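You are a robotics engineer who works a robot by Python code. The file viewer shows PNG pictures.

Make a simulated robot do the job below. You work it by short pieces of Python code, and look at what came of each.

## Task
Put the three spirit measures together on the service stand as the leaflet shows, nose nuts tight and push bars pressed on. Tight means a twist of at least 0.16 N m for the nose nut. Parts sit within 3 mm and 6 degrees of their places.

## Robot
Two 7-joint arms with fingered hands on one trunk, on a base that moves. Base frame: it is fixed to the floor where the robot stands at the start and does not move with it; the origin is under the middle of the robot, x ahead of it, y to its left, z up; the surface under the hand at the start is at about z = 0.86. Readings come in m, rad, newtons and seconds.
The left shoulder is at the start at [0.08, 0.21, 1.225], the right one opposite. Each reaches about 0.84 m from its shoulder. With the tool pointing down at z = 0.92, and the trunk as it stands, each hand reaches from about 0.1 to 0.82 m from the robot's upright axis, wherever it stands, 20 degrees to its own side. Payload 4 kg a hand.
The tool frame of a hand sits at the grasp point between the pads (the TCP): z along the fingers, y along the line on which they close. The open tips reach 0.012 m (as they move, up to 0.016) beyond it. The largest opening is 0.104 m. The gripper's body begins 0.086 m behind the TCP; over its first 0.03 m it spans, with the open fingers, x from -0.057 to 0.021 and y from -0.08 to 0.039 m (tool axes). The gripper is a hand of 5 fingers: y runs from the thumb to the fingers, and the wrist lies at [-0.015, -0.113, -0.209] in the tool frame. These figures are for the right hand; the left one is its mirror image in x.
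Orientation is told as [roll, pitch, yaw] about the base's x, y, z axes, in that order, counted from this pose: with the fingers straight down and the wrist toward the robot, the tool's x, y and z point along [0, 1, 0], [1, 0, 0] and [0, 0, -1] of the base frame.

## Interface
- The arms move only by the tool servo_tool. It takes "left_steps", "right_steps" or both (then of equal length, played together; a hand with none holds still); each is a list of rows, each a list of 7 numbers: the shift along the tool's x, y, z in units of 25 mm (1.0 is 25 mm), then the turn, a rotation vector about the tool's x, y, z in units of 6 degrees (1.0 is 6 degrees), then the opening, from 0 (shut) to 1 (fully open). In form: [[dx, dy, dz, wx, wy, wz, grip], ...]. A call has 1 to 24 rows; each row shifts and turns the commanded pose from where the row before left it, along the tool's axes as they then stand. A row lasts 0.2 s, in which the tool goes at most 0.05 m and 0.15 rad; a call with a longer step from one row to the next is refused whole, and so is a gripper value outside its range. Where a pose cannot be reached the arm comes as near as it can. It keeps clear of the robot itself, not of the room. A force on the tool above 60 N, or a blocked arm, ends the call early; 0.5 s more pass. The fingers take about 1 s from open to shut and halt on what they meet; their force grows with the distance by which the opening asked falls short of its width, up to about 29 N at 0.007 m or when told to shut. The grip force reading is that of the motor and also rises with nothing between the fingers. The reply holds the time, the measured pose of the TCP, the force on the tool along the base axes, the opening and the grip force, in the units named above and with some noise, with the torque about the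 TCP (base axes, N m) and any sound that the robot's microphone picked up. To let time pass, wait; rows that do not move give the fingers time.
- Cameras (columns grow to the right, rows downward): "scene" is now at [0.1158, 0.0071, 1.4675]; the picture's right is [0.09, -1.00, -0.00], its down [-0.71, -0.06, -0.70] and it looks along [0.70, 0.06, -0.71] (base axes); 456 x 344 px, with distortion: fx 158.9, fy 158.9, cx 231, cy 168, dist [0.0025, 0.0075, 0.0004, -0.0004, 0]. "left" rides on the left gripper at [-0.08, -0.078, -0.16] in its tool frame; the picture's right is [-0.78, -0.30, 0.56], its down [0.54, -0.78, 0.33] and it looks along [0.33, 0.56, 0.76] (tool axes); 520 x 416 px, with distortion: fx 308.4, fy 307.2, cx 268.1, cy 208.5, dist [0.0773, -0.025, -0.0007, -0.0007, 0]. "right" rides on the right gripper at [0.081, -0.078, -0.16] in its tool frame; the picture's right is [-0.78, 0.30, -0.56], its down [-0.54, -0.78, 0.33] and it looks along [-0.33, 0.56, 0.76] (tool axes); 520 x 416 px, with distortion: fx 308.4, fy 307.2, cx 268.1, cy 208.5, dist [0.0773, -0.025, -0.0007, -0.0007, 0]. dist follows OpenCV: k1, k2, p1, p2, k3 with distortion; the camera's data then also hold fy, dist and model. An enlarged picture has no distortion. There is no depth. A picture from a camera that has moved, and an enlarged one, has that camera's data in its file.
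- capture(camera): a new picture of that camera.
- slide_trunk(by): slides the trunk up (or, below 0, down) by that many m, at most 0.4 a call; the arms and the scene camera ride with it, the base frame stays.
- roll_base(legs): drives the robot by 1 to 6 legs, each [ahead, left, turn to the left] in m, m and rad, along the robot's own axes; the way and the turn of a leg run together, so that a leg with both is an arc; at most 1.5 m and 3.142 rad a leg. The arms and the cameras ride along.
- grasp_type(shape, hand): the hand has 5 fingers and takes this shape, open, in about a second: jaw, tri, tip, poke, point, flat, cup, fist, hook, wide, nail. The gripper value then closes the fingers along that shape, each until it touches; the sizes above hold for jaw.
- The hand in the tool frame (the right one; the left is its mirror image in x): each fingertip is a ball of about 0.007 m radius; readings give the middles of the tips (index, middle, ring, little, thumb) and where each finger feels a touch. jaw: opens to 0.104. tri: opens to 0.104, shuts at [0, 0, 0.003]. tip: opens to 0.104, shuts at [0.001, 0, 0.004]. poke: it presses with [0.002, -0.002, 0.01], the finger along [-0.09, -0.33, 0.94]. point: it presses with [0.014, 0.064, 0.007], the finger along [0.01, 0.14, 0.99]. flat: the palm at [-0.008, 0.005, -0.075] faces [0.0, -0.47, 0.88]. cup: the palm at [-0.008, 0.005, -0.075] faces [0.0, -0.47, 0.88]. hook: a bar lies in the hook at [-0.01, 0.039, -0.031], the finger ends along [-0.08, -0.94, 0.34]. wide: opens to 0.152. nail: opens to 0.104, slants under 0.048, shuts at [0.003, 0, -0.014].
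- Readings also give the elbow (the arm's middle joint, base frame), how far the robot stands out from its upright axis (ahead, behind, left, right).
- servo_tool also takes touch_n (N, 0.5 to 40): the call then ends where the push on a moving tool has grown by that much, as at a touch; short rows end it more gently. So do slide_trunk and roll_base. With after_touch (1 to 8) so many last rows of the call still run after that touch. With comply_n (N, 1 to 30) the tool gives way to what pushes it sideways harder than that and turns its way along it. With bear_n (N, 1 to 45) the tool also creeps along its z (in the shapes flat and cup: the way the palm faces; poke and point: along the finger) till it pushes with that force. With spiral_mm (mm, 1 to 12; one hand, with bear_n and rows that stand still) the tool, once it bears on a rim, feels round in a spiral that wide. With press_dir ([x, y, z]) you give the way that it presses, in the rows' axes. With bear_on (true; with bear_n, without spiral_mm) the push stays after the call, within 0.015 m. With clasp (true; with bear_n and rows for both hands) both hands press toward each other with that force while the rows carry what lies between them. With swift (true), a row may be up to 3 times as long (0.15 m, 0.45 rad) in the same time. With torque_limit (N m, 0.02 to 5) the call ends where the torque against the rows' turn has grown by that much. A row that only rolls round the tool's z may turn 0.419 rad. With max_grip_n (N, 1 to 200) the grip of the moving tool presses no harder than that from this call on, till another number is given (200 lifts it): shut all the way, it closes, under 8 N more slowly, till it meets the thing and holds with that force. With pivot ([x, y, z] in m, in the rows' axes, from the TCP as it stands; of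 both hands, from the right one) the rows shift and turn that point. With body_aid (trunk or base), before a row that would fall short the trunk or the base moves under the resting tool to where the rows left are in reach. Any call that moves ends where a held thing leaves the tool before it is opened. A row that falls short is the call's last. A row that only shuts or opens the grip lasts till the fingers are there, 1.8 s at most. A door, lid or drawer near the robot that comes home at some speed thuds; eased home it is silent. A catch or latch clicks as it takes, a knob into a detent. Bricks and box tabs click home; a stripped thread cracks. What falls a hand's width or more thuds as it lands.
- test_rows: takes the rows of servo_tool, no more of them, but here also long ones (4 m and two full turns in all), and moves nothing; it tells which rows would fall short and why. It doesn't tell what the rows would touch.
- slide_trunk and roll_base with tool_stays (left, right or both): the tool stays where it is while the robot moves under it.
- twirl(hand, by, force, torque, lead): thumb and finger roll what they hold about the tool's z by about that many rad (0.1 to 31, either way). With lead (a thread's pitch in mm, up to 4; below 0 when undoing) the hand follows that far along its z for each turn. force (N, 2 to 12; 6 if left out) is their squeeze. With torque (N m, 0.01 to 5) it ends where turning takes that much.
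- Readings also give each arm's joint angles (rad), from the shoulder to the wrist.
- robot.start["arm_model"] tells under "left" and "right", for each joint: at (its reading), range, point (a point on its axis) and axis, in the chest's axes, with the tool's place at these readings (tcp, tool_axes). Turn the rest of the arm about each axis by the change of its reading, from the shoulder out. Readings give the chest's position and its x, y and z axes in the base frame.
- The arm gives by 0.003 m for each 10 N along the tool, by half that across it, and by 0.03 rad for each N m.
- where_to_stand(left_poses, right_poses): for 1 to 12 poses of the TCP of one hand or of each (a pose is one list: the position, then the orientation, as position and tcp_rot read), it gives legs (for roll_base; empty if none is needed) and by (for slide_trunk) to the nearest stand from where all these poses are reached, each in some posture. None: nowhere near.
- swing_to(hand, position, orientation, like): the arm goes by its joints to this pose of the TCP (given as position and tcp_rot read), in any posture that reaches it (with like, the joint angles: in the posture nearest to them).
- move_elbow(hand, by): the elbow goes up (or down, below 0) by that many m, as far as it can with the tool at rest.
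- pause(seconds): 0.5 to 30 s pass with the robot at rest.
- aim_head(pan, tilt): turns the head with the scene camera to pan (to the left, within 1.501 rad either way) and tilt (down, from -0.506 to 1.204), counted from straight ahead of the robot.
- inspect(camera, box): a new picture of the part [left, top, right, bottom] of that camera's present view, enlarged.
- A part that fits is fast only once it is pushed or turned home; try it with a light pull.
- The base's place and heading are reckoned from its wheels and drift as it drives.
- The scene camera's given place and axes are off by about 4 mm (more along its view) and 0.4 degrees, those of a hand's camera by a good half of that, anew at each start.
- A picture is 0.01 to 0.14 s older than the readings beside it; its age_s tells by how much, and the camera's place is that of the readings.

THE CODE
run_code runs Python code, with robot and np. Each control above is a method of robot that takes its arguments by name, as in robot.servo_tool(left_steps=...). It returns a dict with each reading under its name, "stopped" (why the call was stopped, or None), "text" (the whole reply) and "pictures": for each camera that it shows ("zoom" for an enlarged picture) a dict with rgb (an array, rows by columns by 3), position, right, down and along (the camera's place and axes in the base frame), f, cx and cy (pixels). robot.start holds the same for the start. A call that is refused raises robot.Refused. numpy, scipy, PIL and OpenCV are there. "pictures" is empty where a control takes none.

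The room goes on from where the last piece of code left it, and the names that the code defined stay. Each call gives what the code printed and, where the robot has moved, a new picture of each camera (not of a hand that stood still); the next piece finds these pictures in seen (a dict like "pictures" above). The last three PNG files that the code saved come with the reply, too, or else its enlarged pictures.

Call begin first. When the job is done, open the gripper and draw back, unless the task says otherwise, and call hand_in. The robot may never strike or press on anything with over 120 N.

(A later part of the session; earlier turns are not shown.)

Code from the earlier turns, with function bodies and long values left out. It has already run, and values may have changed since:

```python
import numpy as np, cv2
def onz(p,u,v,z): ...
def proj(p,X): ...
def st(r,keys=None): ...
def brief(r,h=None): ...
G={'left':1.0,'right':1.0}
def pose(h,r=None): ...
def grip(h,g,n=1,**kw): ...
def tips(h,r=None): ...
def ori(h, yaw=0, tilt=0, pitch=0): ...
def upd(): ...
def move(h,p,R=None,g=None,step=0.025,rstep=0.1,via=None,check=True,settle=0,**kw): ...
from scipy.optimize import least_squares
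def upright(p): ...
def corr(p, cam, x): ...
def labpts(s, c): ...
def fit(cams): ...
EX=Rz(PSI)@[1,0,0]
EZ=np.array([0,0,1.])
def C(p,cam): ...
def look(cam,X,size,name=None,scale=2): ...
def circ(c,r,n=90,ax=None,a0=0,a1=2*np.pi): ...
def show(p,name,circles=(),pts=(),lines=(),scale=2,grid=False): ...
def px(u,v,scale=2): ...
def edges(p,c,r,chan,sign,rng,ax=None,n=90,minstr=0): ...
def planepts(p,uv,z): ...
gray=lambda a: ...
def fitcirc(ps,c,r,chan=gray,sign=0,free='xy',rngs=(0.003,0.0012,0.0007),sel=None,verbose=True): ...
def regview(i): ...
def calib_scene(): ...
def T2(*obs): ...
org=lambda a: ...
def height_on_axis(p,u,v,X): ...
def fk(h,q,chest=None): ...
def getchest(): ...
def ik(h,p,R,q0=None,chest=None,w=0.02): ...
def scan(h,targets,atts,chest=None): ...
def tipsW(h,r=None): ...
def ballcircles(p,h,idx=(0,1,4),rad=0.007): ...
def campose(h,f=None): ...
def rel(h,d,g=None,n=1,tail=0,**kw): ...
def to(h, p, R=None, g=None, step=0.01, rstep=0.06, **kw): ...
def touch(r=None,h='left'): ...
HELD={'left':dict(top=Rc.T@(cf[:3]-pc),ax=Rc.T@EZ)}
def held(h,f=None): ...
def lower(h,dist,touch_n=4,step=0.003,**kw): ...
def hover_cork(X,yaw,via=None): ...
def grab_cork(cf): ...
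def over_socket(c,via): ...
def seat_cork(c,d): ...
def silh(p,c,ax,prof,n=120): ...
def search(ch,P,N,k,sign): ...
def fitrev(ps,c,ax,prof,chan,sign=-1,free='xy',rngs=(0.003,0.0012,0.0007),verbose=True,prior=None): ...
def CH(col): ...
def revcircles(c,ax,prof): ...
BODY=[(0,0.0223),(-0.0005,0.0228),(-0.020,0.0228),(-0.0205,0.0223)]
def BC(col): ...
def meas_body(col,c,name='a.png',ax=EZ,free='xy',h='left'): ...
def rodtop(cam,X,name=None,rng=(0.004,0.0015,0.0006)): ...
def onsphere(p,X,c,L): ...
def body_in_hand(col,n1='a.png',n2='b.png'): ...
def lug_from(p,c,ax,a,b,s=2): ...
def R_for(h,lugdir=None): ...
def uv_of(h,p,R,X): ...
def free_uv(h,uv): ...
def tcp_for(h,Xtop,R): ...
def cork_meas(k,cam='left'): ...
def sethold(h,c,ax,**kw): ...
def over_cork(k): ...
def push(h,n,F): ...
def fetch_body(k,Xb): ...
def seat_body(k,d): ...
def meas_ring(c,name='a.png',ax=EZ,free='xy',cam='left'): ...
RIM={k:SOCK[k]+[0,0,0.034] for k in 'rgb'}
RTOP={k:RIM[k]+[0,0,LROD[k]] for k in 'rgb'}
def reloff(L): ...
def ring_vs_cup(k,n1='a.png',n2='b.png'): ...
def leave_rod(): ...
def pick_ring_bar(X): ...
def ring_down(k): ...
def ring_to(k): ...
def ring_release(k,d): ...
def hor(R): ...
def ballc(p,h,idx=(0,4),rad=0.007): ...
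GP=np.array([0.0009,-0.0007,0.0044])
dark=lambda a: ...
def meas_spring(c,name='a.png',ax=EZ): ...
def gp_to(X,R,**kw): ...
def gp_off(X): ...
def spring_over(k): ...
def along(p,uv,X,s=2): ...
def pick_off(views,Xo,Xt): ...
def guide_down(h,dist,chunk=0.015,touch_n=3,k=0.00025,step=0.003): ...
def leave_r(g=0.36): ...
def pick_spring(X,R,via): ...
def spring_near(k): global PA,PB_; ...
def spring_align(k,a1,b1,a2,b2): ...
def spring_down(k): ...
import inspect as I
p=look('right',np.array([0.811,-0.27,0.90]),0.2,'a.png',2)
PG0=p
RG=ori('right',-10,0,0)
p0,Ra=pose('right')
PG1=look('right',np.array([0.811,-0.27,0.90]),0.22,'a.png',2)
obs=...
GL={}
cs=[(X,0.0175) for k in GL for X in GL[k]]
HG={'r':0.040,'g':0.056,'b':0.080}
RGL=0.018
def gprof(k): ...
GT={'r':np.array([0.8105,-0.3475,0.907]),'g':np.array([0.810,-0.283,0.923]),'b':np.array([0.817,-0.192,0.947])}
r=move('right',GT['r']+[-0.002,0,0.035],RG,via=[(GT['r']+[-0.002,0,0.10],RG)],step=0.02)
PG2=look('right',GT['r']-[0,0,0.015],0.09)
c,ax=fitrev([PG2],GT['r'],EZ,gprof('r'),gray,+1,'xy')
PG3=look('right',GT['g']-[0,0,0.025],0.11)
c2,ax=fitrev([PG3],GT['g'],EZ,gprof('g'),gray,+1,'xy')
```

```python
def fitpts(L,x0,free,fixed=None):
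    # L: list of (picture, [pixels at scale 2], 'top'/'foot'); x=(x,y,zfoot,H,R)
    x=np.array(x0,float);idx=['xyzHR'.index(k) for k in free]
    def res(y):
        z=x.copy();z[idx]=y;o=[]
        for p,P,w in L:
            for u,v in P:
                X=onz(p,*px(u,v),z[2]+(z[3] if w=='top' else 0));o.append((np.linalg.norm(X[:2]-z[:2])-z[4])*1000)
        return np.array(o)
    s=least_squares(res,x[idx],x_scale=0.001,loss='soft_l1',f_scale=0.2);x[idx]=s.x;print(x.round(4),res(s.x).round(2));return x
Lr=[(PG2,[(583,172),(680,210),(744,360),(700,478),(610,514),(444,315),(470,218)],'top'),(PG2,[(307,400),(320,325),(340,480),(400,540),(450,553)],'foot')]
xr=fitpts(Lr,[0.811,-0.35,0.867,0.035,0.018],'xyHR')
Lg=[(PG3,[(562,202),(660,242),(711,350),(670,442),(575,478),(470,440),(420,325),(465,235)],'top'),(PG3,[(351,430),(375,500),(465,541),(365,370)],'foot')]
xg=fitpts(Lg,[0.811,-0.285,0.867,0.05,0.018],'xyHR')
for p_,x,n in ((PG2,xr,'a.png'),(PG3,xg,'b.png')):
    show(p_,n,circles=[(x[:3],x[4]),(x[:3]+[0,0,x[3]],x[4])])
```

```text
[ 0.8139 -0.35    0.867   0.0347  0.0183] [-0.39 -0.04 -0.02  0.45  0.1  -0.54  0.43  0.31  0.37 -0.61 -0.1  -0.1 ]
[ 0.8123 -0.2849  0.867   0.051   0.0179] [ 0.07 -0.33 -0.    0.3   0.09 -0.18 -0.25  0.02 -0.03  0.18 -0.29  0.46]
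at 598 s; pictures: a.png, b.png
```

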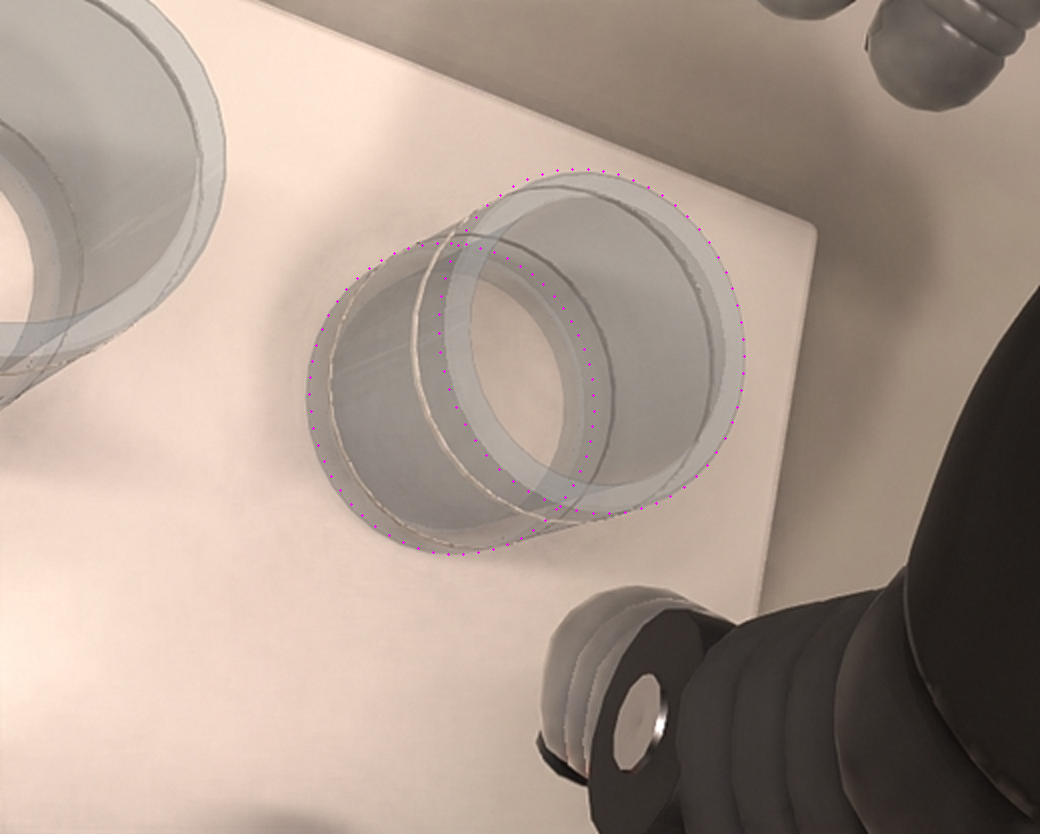

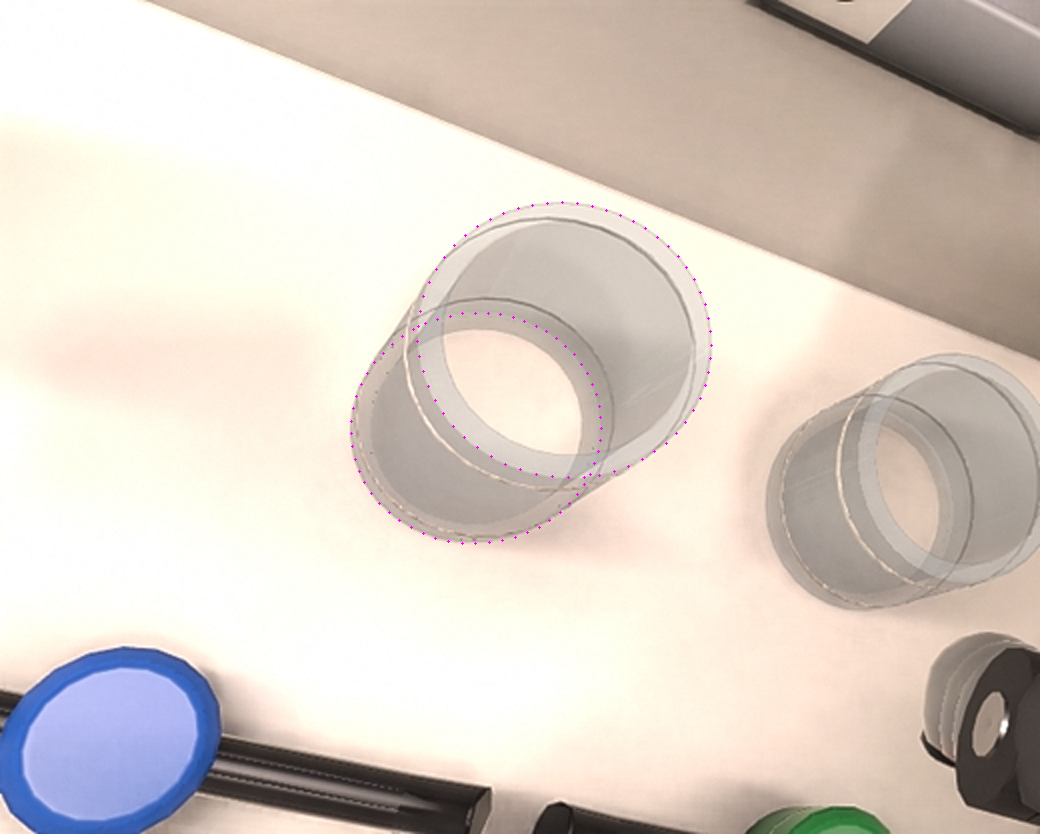

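```python
HG={'r':0.035,'g':0.051,'b':0.075}
GT['r']=np.array([0.8139,-0.350,0.902]);GT['g']=np.array([0.8123,-0.2849,0.918])
grip('right',0.48)
X=GT['r']-[0,0,0.008]
r=gp_to(X+[0,0,0.022],RG)
r=lower('right',0.022,2,step=0.003)
print(gp_off(X)*1000,tips('right'))
q=look('right',GT['r']-[0,0,0.012],0.09)
c,ax=fitrev([q],GT['r'],EZ,gprof('r'),gray,+1,'xy',rngs=(0.0015,0.0007));show(q,'a.png',circles=revcircles(c,ax,gprof('r'))+ballc(q,'right',(0,1,4)))
print(gp_off(c-[0,0,0.008])*1000)
```

```text
lowered 19.8 of 22.0 mm stop: None F [0.1, -0.2, -0.1] z 0.8985 []
[ 1.3352 -0.826   0.7376] [[ 0.0072  0.0318  0.0046]
 [-0.0084  0.0316  0.0044]
 [-0.0245 -0.0066 -0.0554]
 [-0.0359 -0.0074 -0.062 ]
 [-0.0009 -0.0329  0.0035]]
rev [ 0.8142 -0.3487  0.902 ] ax [0. 0. 1.] inl 33 / 62
[1.6782 0.4902 0.7376]
at 602 s; pictures: scene, right, a.png
```

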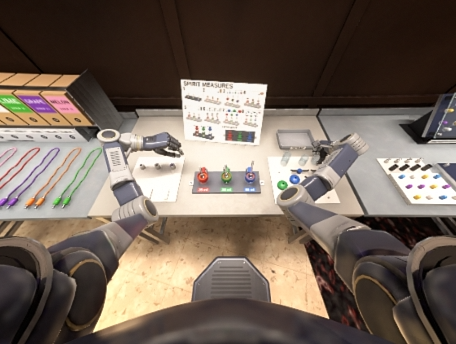

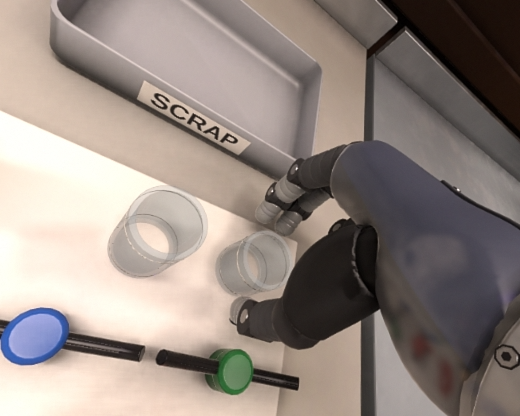

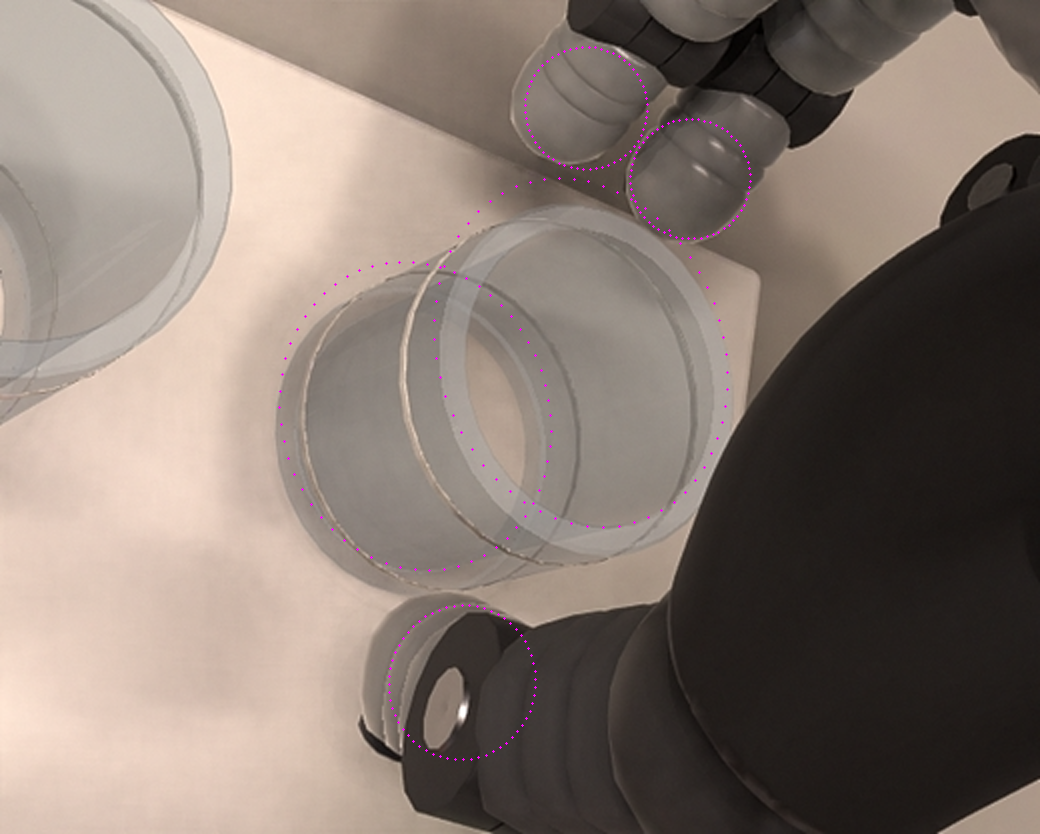

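```python
x=fitpts([(q,[(567,205),(660,238),(727,400),(690,510),(600,556),(438,350),(470,245)],'top'),(q,[(276,430),(300,350),(310,525),(370,580)],'foot')],[0.812,-0.35,0.867,0.035,0.018],'xyz')
d=gp_off(x[:3]+[0,0,0.027]);print(d*1000)
x=fitpts([(q,[(567,205),(660,238),(727,400),(690,510),(600,556),(438,350),(470,245)],'top'),(q,[(276,430),(300,350),(310,525),(370,580)],'foot')],[0.812,-0.35,0.867,0.035,0.018],'xy')
d=gp_off(x[:3]+[0,0,0.027]);print(d*1000)
```

```text
[ 0.8119 -0.3496  0.8661  0.035   0.018 ] [-0.19  0.68 -0.11 -0.17  0.25 -0.38  0.14  0.48 -0.15 -0.07  0.02]
[-0.6607 -0.4108 -0.1186]
[ 0.8117 -0.3492  0.867   0.035   0.018 ] [-0.36  0.43 -0.33 -0.29  0.23 -0.35  0.07  0.41 -0.24 -0.11 -0.02]
[-0.8726  0.0206  0.7376]
at 602 s; pictures: none, as the robot has not moved
```

```python
rel('right',[-0.0007,-0.0006,0])
grip('right',0.40,max_grip_n=5)
r=grip('right',0.0,max_grip_n=5);brief(r,'right')
r=grip('right',0.0,max_grip_n=10);brief(r,'right');print(tips('right'))
r=rel('right',[0,0,0.03],n=5,tail=1);brief(r,'right')
pc,Rc=campose('right');c0=pc+Rc@GP+[0,0,0.008]
q=look('right',c0-[0,0,0.012],0.08)
show(q,'a.png',circles=revcircles(c0,EZ,gprof('r')))
```

```text
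right p=[ 0.8131 -0.3514  0.898 ] rpy=[-0.002  0.008 -0.251] F=[0.2, 0.0, -0.1] T=[0.01, 0.0, 0.01] w=0.0293 gf=3.3
  left_mean force: [0.27, 0.11, -0.04]
  right_mean force: [-0.11, -0.04, 0.09]
  right_touch: [[0.006, 0.0181, 0.0042], [-0.0059, 0.0158, 0.0042], None, None, [0.0002, -0.0171, 0.003]]
  right joints allow a turn about the tool's z of: [1.92, -1.222]
right p=[ 0.8131 -0.3514  0.8978] rpy=[-0.002  0.008 -0.251] F=[-0.3, 0.6, -0.4] T=[-0.01, 0.0, 0.01] w=0.0284 gf=8.7
  left_mean force: [-0.02, 0.19, 0.01]
  right_mean force: [0.12, 0.13, 0.32]
  right_touch: [[0.0069, 0.0161, 0.0041], [-0.0057, 0.0157, 0.004], None, None, [0.0001, -0.017, 0.0028]]
  right joints allow a turn about the tool's z of: [1.92, -1.222]
[[ 0.0089  0.023   0.0044]
 [-0.0085  0.0202  0.0044]
 [-0.0253 -0.0072 -0.063 ]
 [-0.036  -0.0072 -0.0686]
 [-0.0007 -0.0225  0.0039]]
right p=[ 0.8128 -0.353   0.9276] rpy=[-0.002  0.01  -0.251] F=[0.1, 0.0, -0.4] T=[0.06, -0.01, 0.01] w=0.0267 gf=9.7
  right_touch: [[0.0074, 0.016, 0.0042], [-0.0056, 0.0162, 0.0042], None, None, [0.0007, -0.0168, 0.003]]
  right joints allow a turn about the tool's z of: [1.92, -1.222]
at 607 s; pictures: scene, right, a.png
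```

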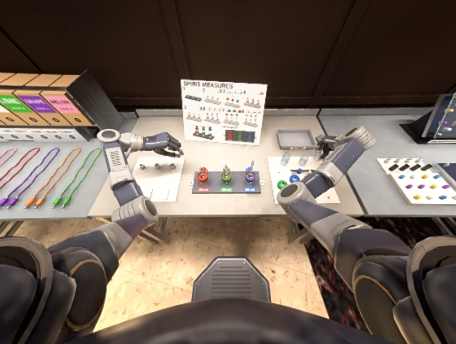

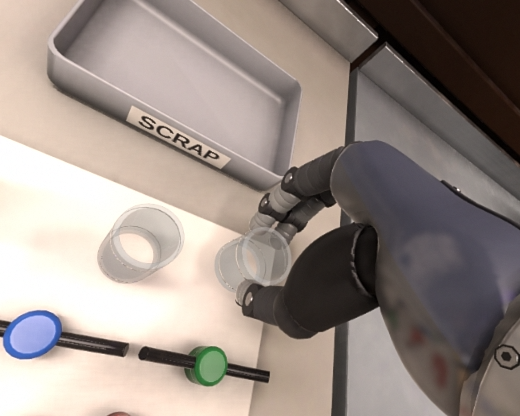

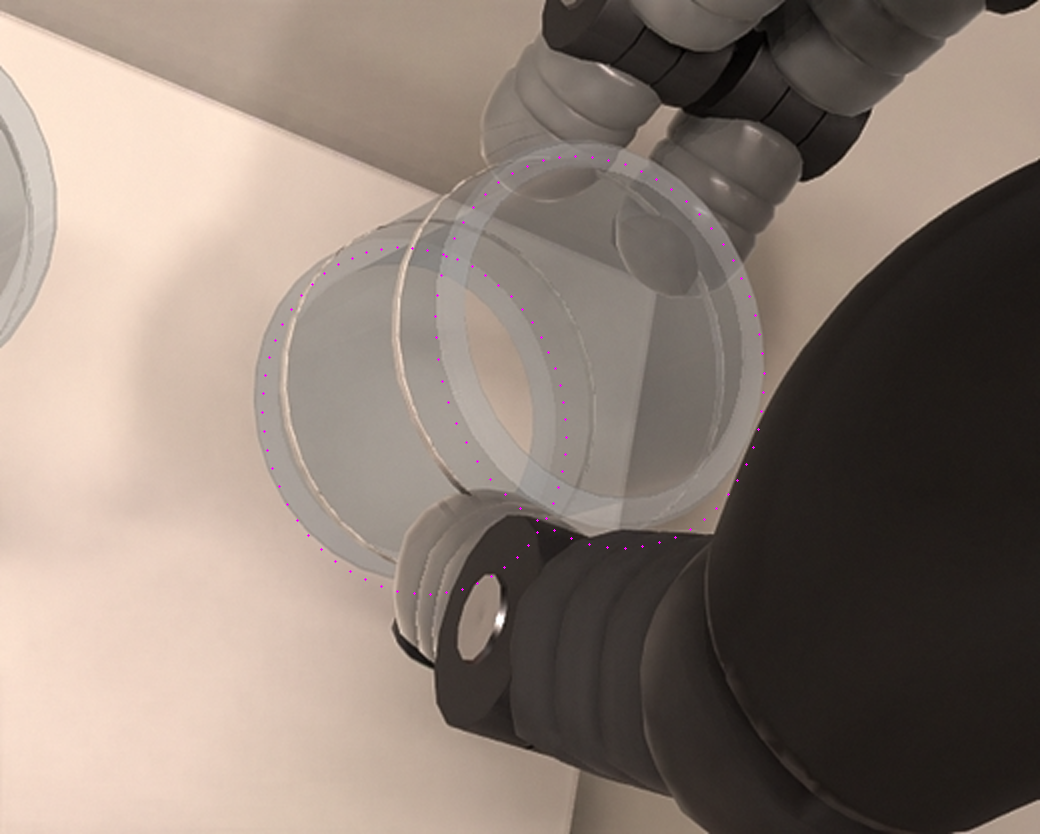

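```python
x=fitpts([(q,[(585,143),(680,175),(745,270),(764,370),(620,528),(437,300),(465,200)],'top'),(q,[(255,390),(275,300),(290,515),(345,565)],'foot')],[*(c0-[0,0,0.035]),0.035,0.018],'xyz')
x=fitpts([(q,[(585,143),(680,175),(745,270),(764,370),(620,528),(437,300),(465,200)],'top'),(q,[(255,390),(275,300),(290,515),(345,565)],'foot')],[*(c0-[0,0,0.035]),0.035,0.018],'xy')
sethold('right',x[:3]+[0,0,0.035],EZ);print(HELD['right'])
def glass_over(k):
    tgt=tcp_for('right',RTOP[k]+[0,0,HG[k]+0.008],RG);p0=pose('right')[0]
    zt=max(tgt[2],0.96+HG[k]+0.02)
    via=[([p0[0],p0[1],zt],RG),([0.66,-0.12,zt],RG),(np.r_[(tgt-0.075*EX)[:2],zt],RG),(np.r_[tgt[:2],zt],RG)]
    r=move('right',tgt,RG,via=via,step=0.025);upd()
    c,ax=held('right')
    a=look('right',c-[0,0,HG[k]/2+0.005],0.07+HG[k]*0.6);show(a,'a.png',circles=revcircles(c,ax,gprof(k))+[(RTOP[k],0.003)])
    b=look('left',c-[0,0,HG[k]/2+0.005],0.07+HG[k]*0.7);show(b,'b.png',circles=revcircles(c,ax,gprof(k))+[(RTOP[k],0.003)])
    return a,b
PA,PB_=glass_over('r')
```

```text
[ 0.8119 -0.3482  0.9007  0.035   0.018 ] [-0.32  0.51 -0.03 -0.15 -0.84 -0.66 -0.24 -0.05  0.53  0.24  0.1 ]
[ 0.8134 -0.3502  0.8974  0.035   0.018 ] [-0.17  0.73  0.3   0.31 -0.21 -0.32 -0.02  0.68  1.01  1.15  0.99]
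{'top': array([ 0.0016,  0.0005, -0.0036]), 'ax': array([-0.0012, -0.0069, -1.    ])}
at 616 s; pictures: scene, right, a.png, b.png
```

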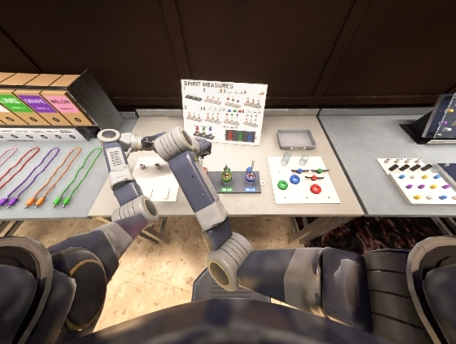

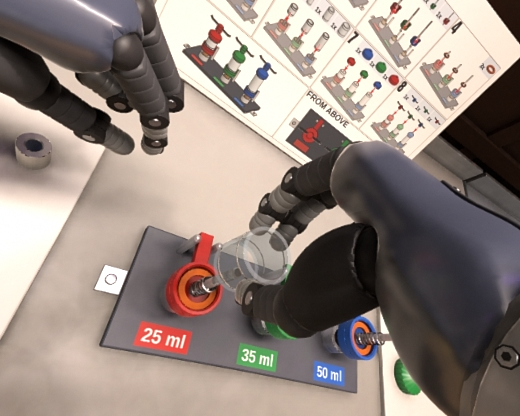

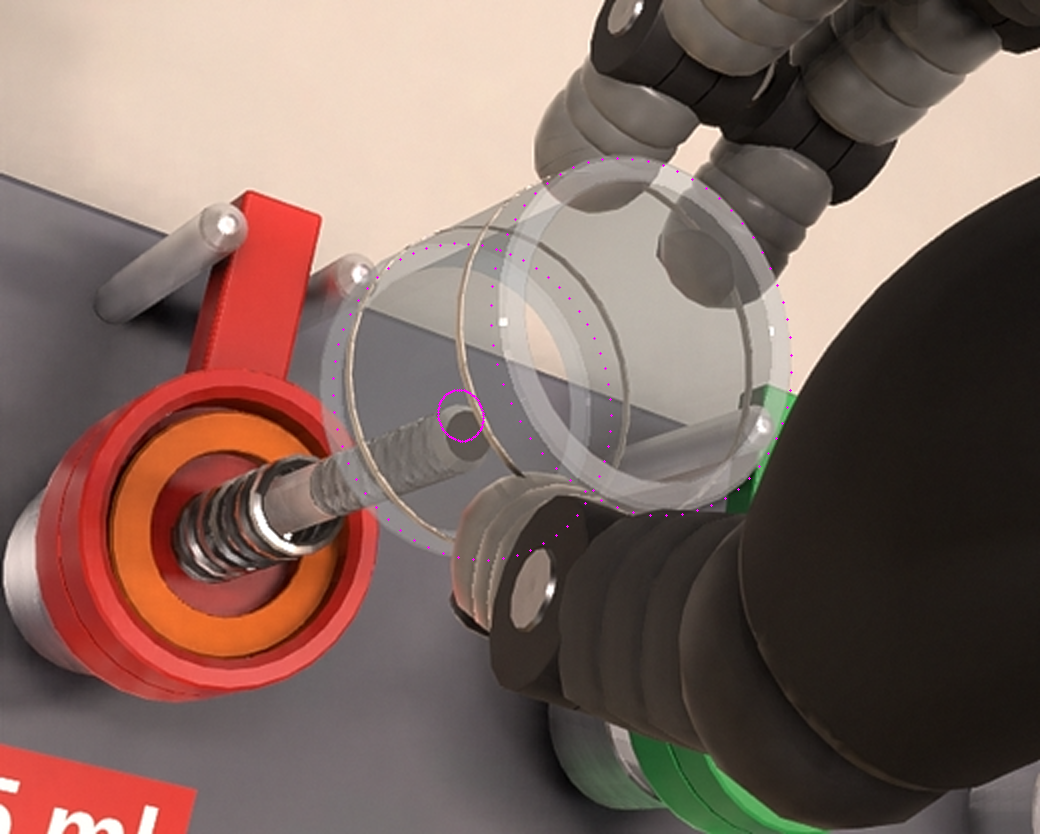

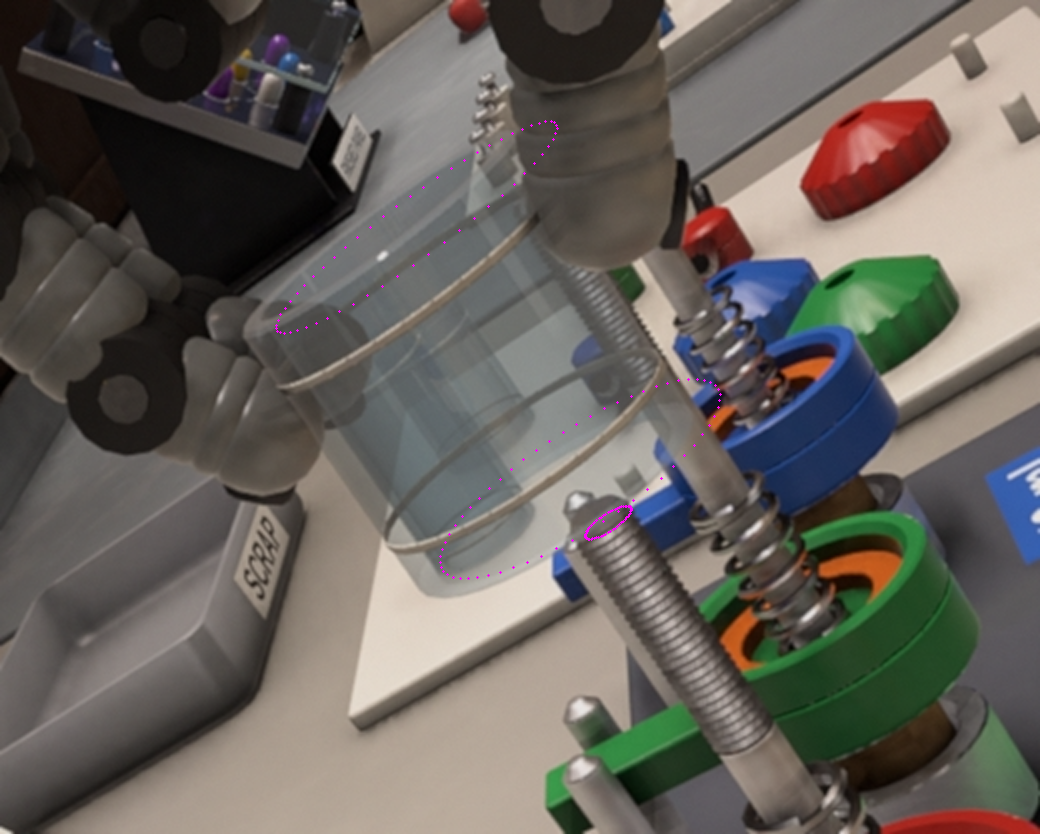

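```python
def glass_near(k,gap=0.004):
    c,ax=held('right')
    d=RIM[k]+[0,0,gap+HG[k]]-c
    rel('right',[d[0],d[1],0],n=2)
    ok=guide_down('right',-d[2],chunk=0.03,step=0.004)
    c,ax=held('right');f=c-HG[k]*ax
    a=look('right',f,0.07);show(a,'a.png',circles=[(f,RGL),(RIM[k],0.0228)])
    b=look('left',f+[0,0,0.004],0.07);show(b,'b.png',circles=[(f,RGL),(RIM[k],0.0228)])
    print(f-RIM[k]);return a,b
PA,PB_=glass_near('r')
```

```text
z 1.0028 [0.   0.   0.12] 
z 0.9731 [ 0.27  0.25 -0.24] 
z 0.9600 [ 0.03  0.25 -0.38] 
[0.0013 0.0005 0.0036]
at 623 s; pictures: scene, right, a.png, b.png
```

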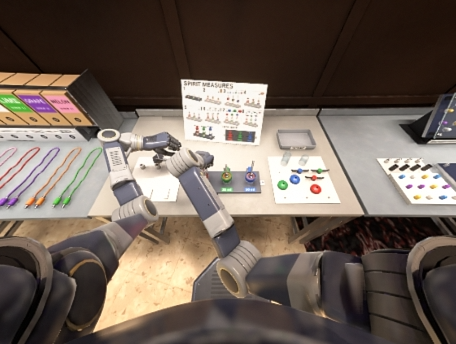

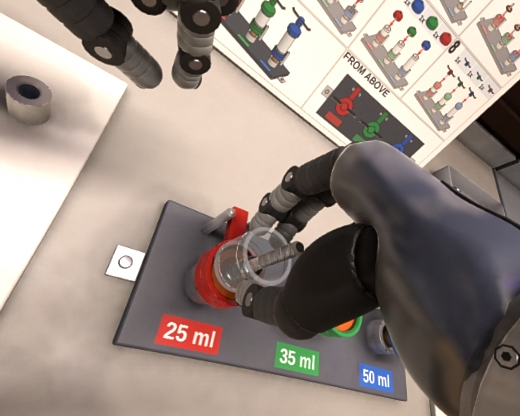

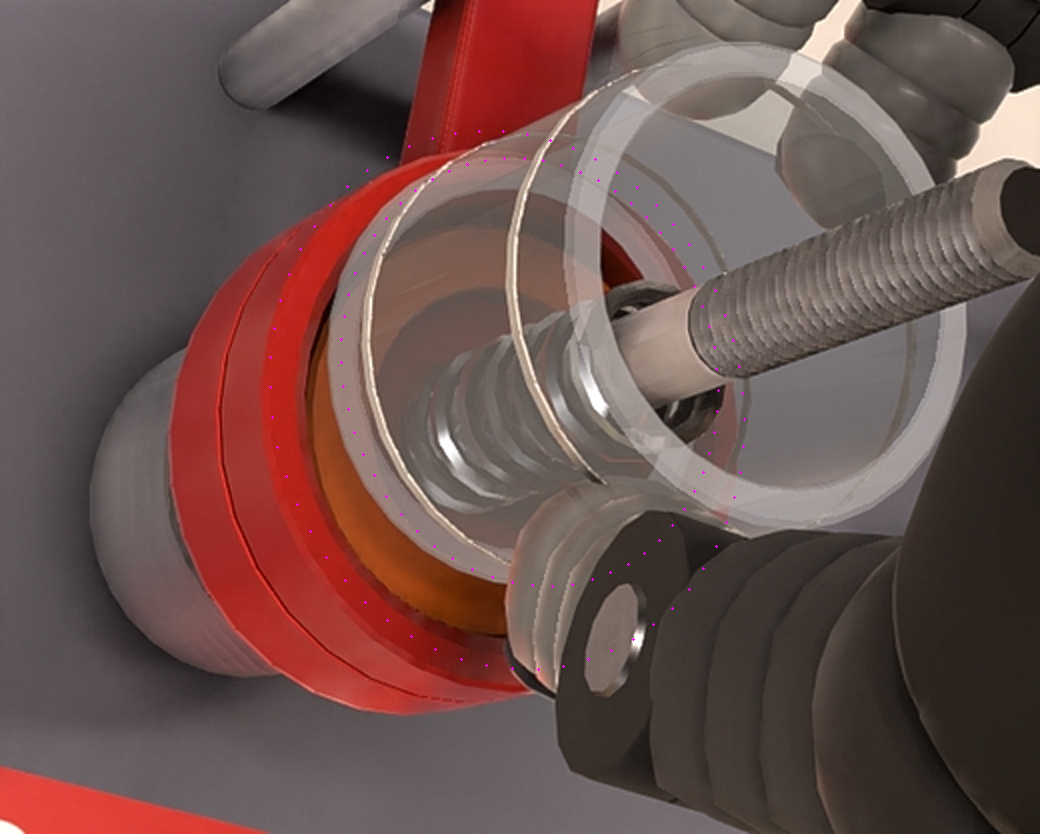

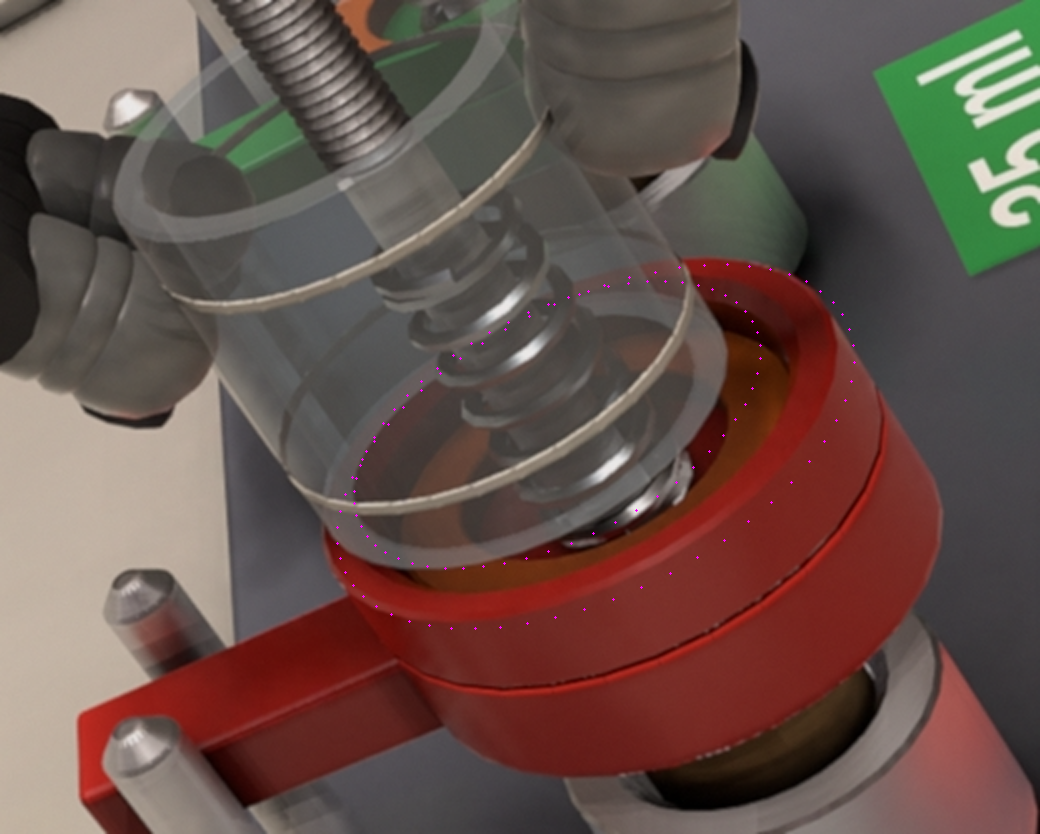

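```python
def circ_pts(p,P,c,r,refine=None):
    c=np.array(c,float)
    def res(y):
        cc=np.r_[y,c[2]];Qp=proj(p,circ(cc,r,720));return np.array([np.min(np.linalg.norm(Qp-np.array(px(u,v)),axis=1)) for u,v in P])
    def res0(y):
        return np.array([(np.linalg.norm(onz(p,*px(u,v),c[2])[:2]-y)-r)*1000 for u,v in P])
    s=least_squares(res0,c[:2],x_scale=0.001,loss='soft_l1',f_scale=0.3)
    print('  ',np.r_[s.x,c[2]].round(4),res0(s.x).round(2));return np.r_[s.x,c[2]]
c,ax=held('right');f=c-HG['r']*ax
fa=circ_pts(PA,[(329,365),(345,265),(345,450),(400,535),(480,578)],f,RGL)
ra=circ_pts(PA,[(262,400),(285,290),(275,490),(320,585),(400,655),(470,680)],RIM['r'],0.0228)
fb=circ_pts(PB_,[(727,365),(715,410),(660,480),(560,540),(440,568),(350,548),(325,515)],f,RGL)
rb=circ_pts(PB_,[(832,330),(835,380),(790,460),(700,535),(580,595),(470,620),(370,600),(325,545),(700,257),(790,275)],RIM['r'],0.0228)
print(reloff([(PA['position'],fa,ra),(PB_['position'],fb,rb)]))
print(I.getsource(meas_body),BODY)
show(PA,'a.png',circles=[(fa,RGL),(ra,0.0228)]);show(PB_,'b.png',circles=[(fb,RGL),(rb,0.0228)])
```

```text
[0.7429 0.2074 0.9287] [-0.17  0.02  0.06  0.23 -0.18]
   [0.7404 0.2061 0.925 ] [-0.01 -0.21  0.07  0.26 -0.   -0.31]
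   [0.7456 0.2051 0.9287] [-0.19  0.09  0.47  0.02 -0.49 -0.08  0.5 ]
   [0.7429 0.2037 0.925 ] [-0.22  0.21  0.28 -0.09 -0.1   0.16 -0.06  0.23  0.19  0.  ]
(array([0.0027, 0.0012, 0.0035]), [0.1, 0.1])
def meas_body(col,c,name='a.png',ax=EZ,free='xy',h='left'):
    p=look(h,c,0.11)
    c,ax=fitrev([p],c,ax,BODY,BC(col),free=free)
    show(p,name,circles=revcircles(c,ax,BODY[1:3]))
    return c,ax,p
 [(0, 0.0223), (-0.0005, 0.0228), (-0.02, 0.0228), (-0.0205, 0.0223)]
at 623 s; pictures: a.png, b.png
```

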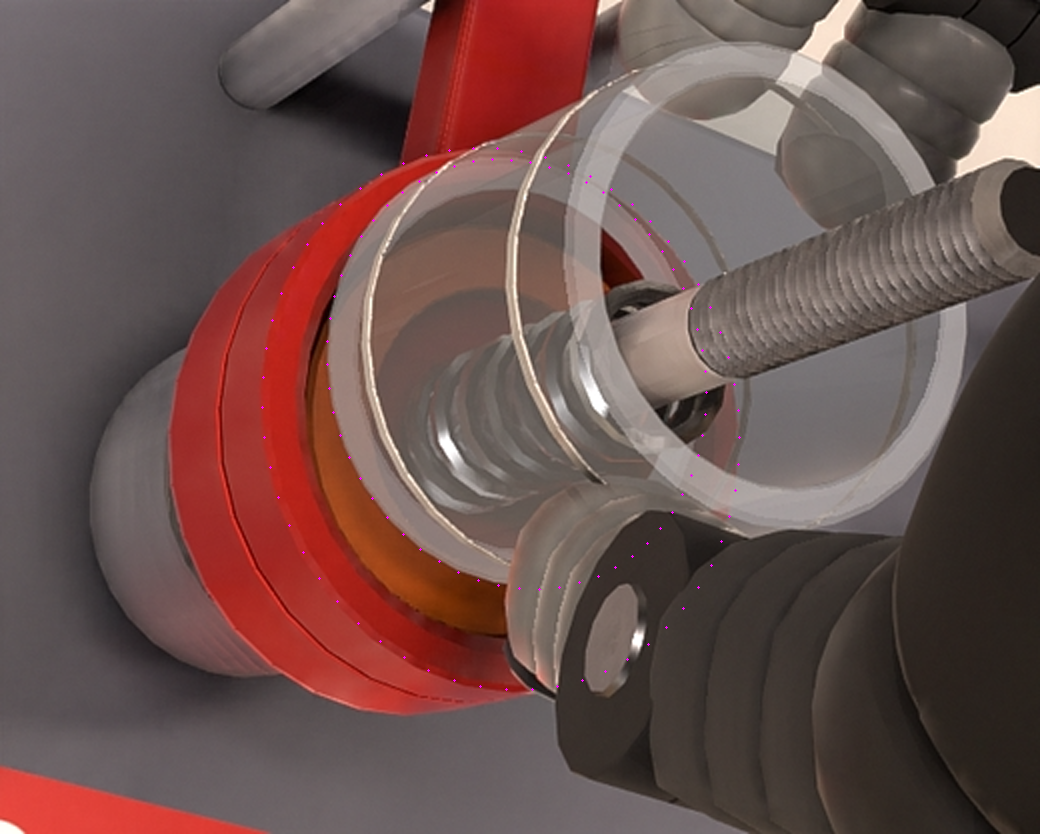

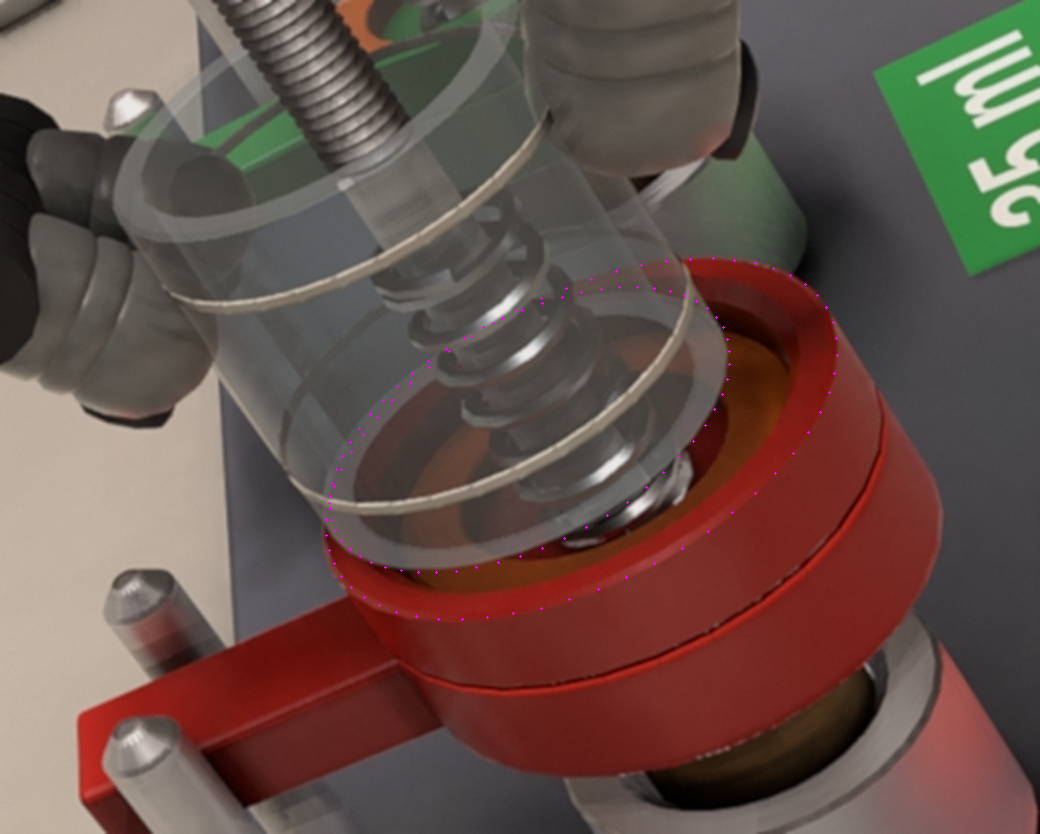

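```python
rel('right',[-0.0027,-0.0012,0],n=2,tail=1)
r=lower('right',0.010,2.5,step=0.001)
r=upd();print(r['right_mean force'])
c,ax=held('right');f=c-HG['r']*ax;print(f-RIM['r'])
PA=look('right',f+[0,0,0.006],0.07,'a.png');PB_=look('left',f+[0,0,0.012],0.07,'b.png')
```

```text
lowered 9.7 of 10.0 mm stop: stopped in row 10 (right hand): the force on the tool changed by as much as was asked; the commanded pose now lies on the row's line, as far along as the tool got F [0.1, 1.4, 0.6] z 0.9527 []
[-0.26, 0.09, 0.51]
[-0.0001 -0.0009 -0.0035]
at 627 s; pictures: scene, right, a.png, b.png
```

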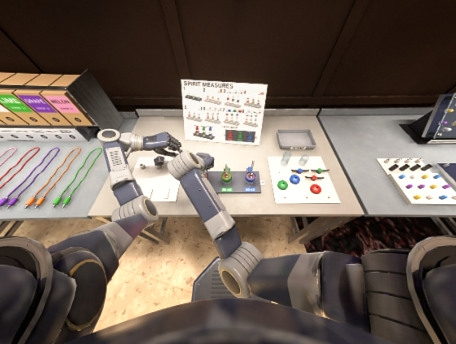

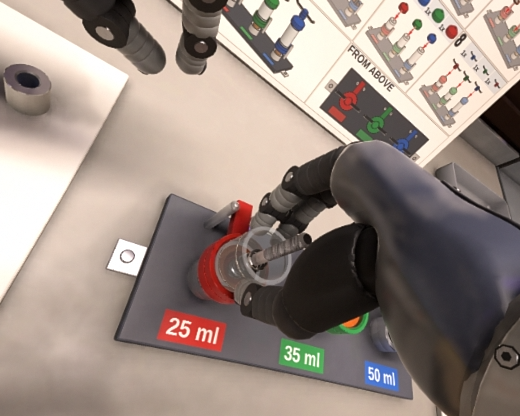

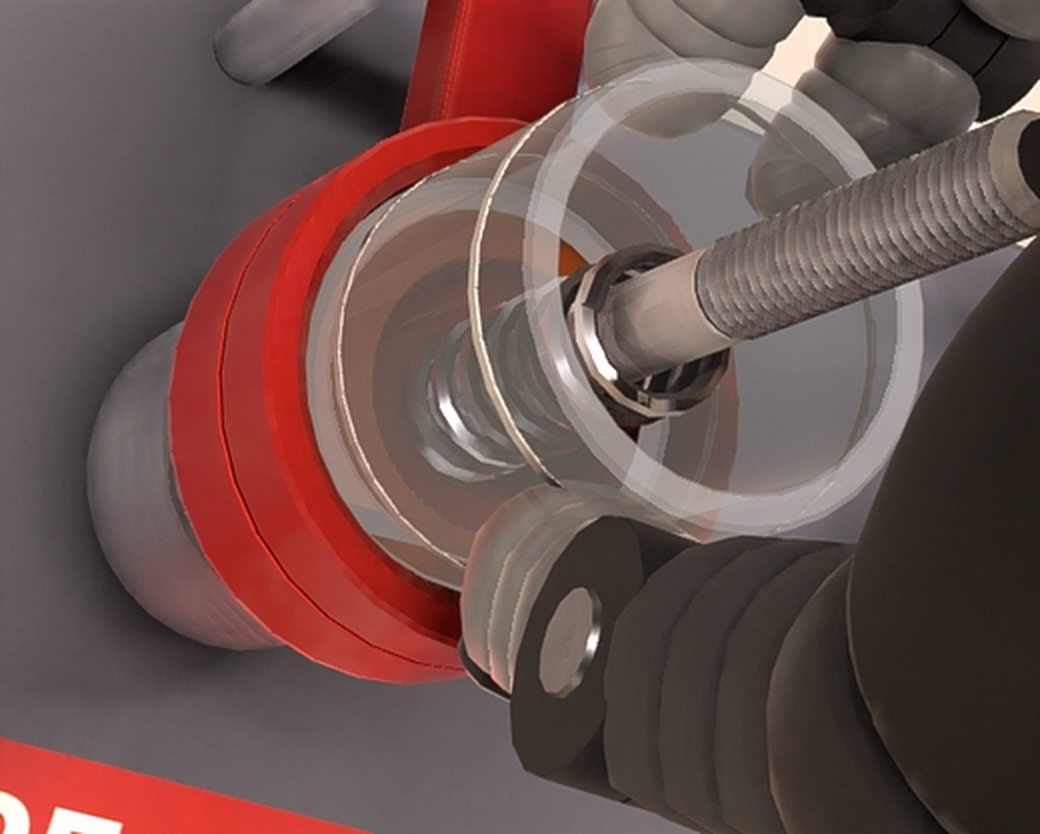

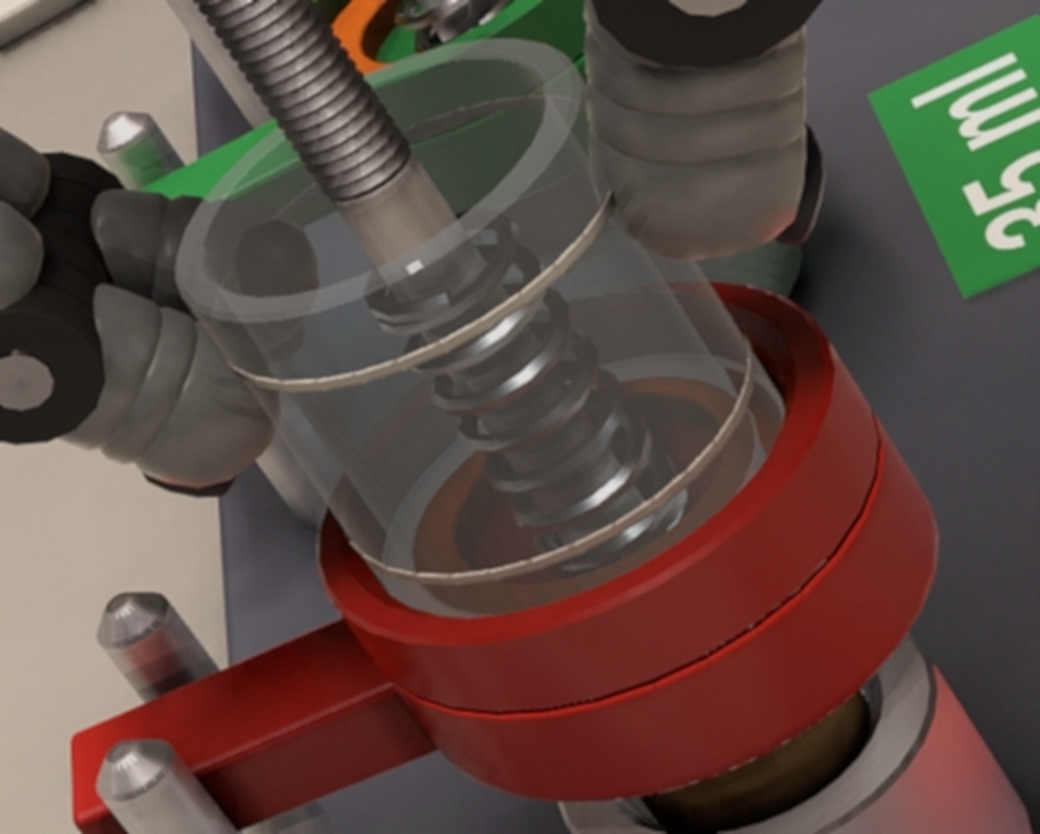

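```python
def glass_release(k):
    r=push('right',3,3);print('push',r['right_position'],r.get('right_mean force'))
    grip('right',0.48)
    z=pose('right')[0][2]
    rel('right',[0,0,0.012],n=2)
    rel('right',[0,0,RTOP[k][2]+0.03-z-0.012],n=4,tail=1)
    return look('right',RIM[k]+[0,0,HG[k]/2],0.08+0.6*HG[k],'c.png')
glass_release('r')
def glass_hover(k):
    p0=pose('right')[0];zt=max(p0[2],1.03);tg=GT[k]+[0,0,0.03]
    via=[(np.r_[(p0-0.08*EX)[:2],zt],RG),([0.655,-0.12,zt],RG),([tg[0],tg[1],zt],RG)]
    move('right',tg,RG,via=via,step=0.03);upd()
    q=look('right',GT[k]-[0,0,HG[k]/2],0.07+0.6*HG[k])
    c,ax=fitrev([q],GT[k],EZ,gprof(k),gray,+1,'xy',rngs=(0.002,0.001,0.0006));show(q,'a.png',circles=revcircles(c,ax,gprof(k)))
    return q,c
q,c=glass_hover('g')
```

```text
push [0.7405, 0.2036, 0.9522] [0.37, -0.72, 2.3]
rev [ 0.8106 -0.2844  0.918 ] ax [0. 0. 1.] inl 81 / 94
at 638 s; pictures: scene, right, c.png, a.png
```

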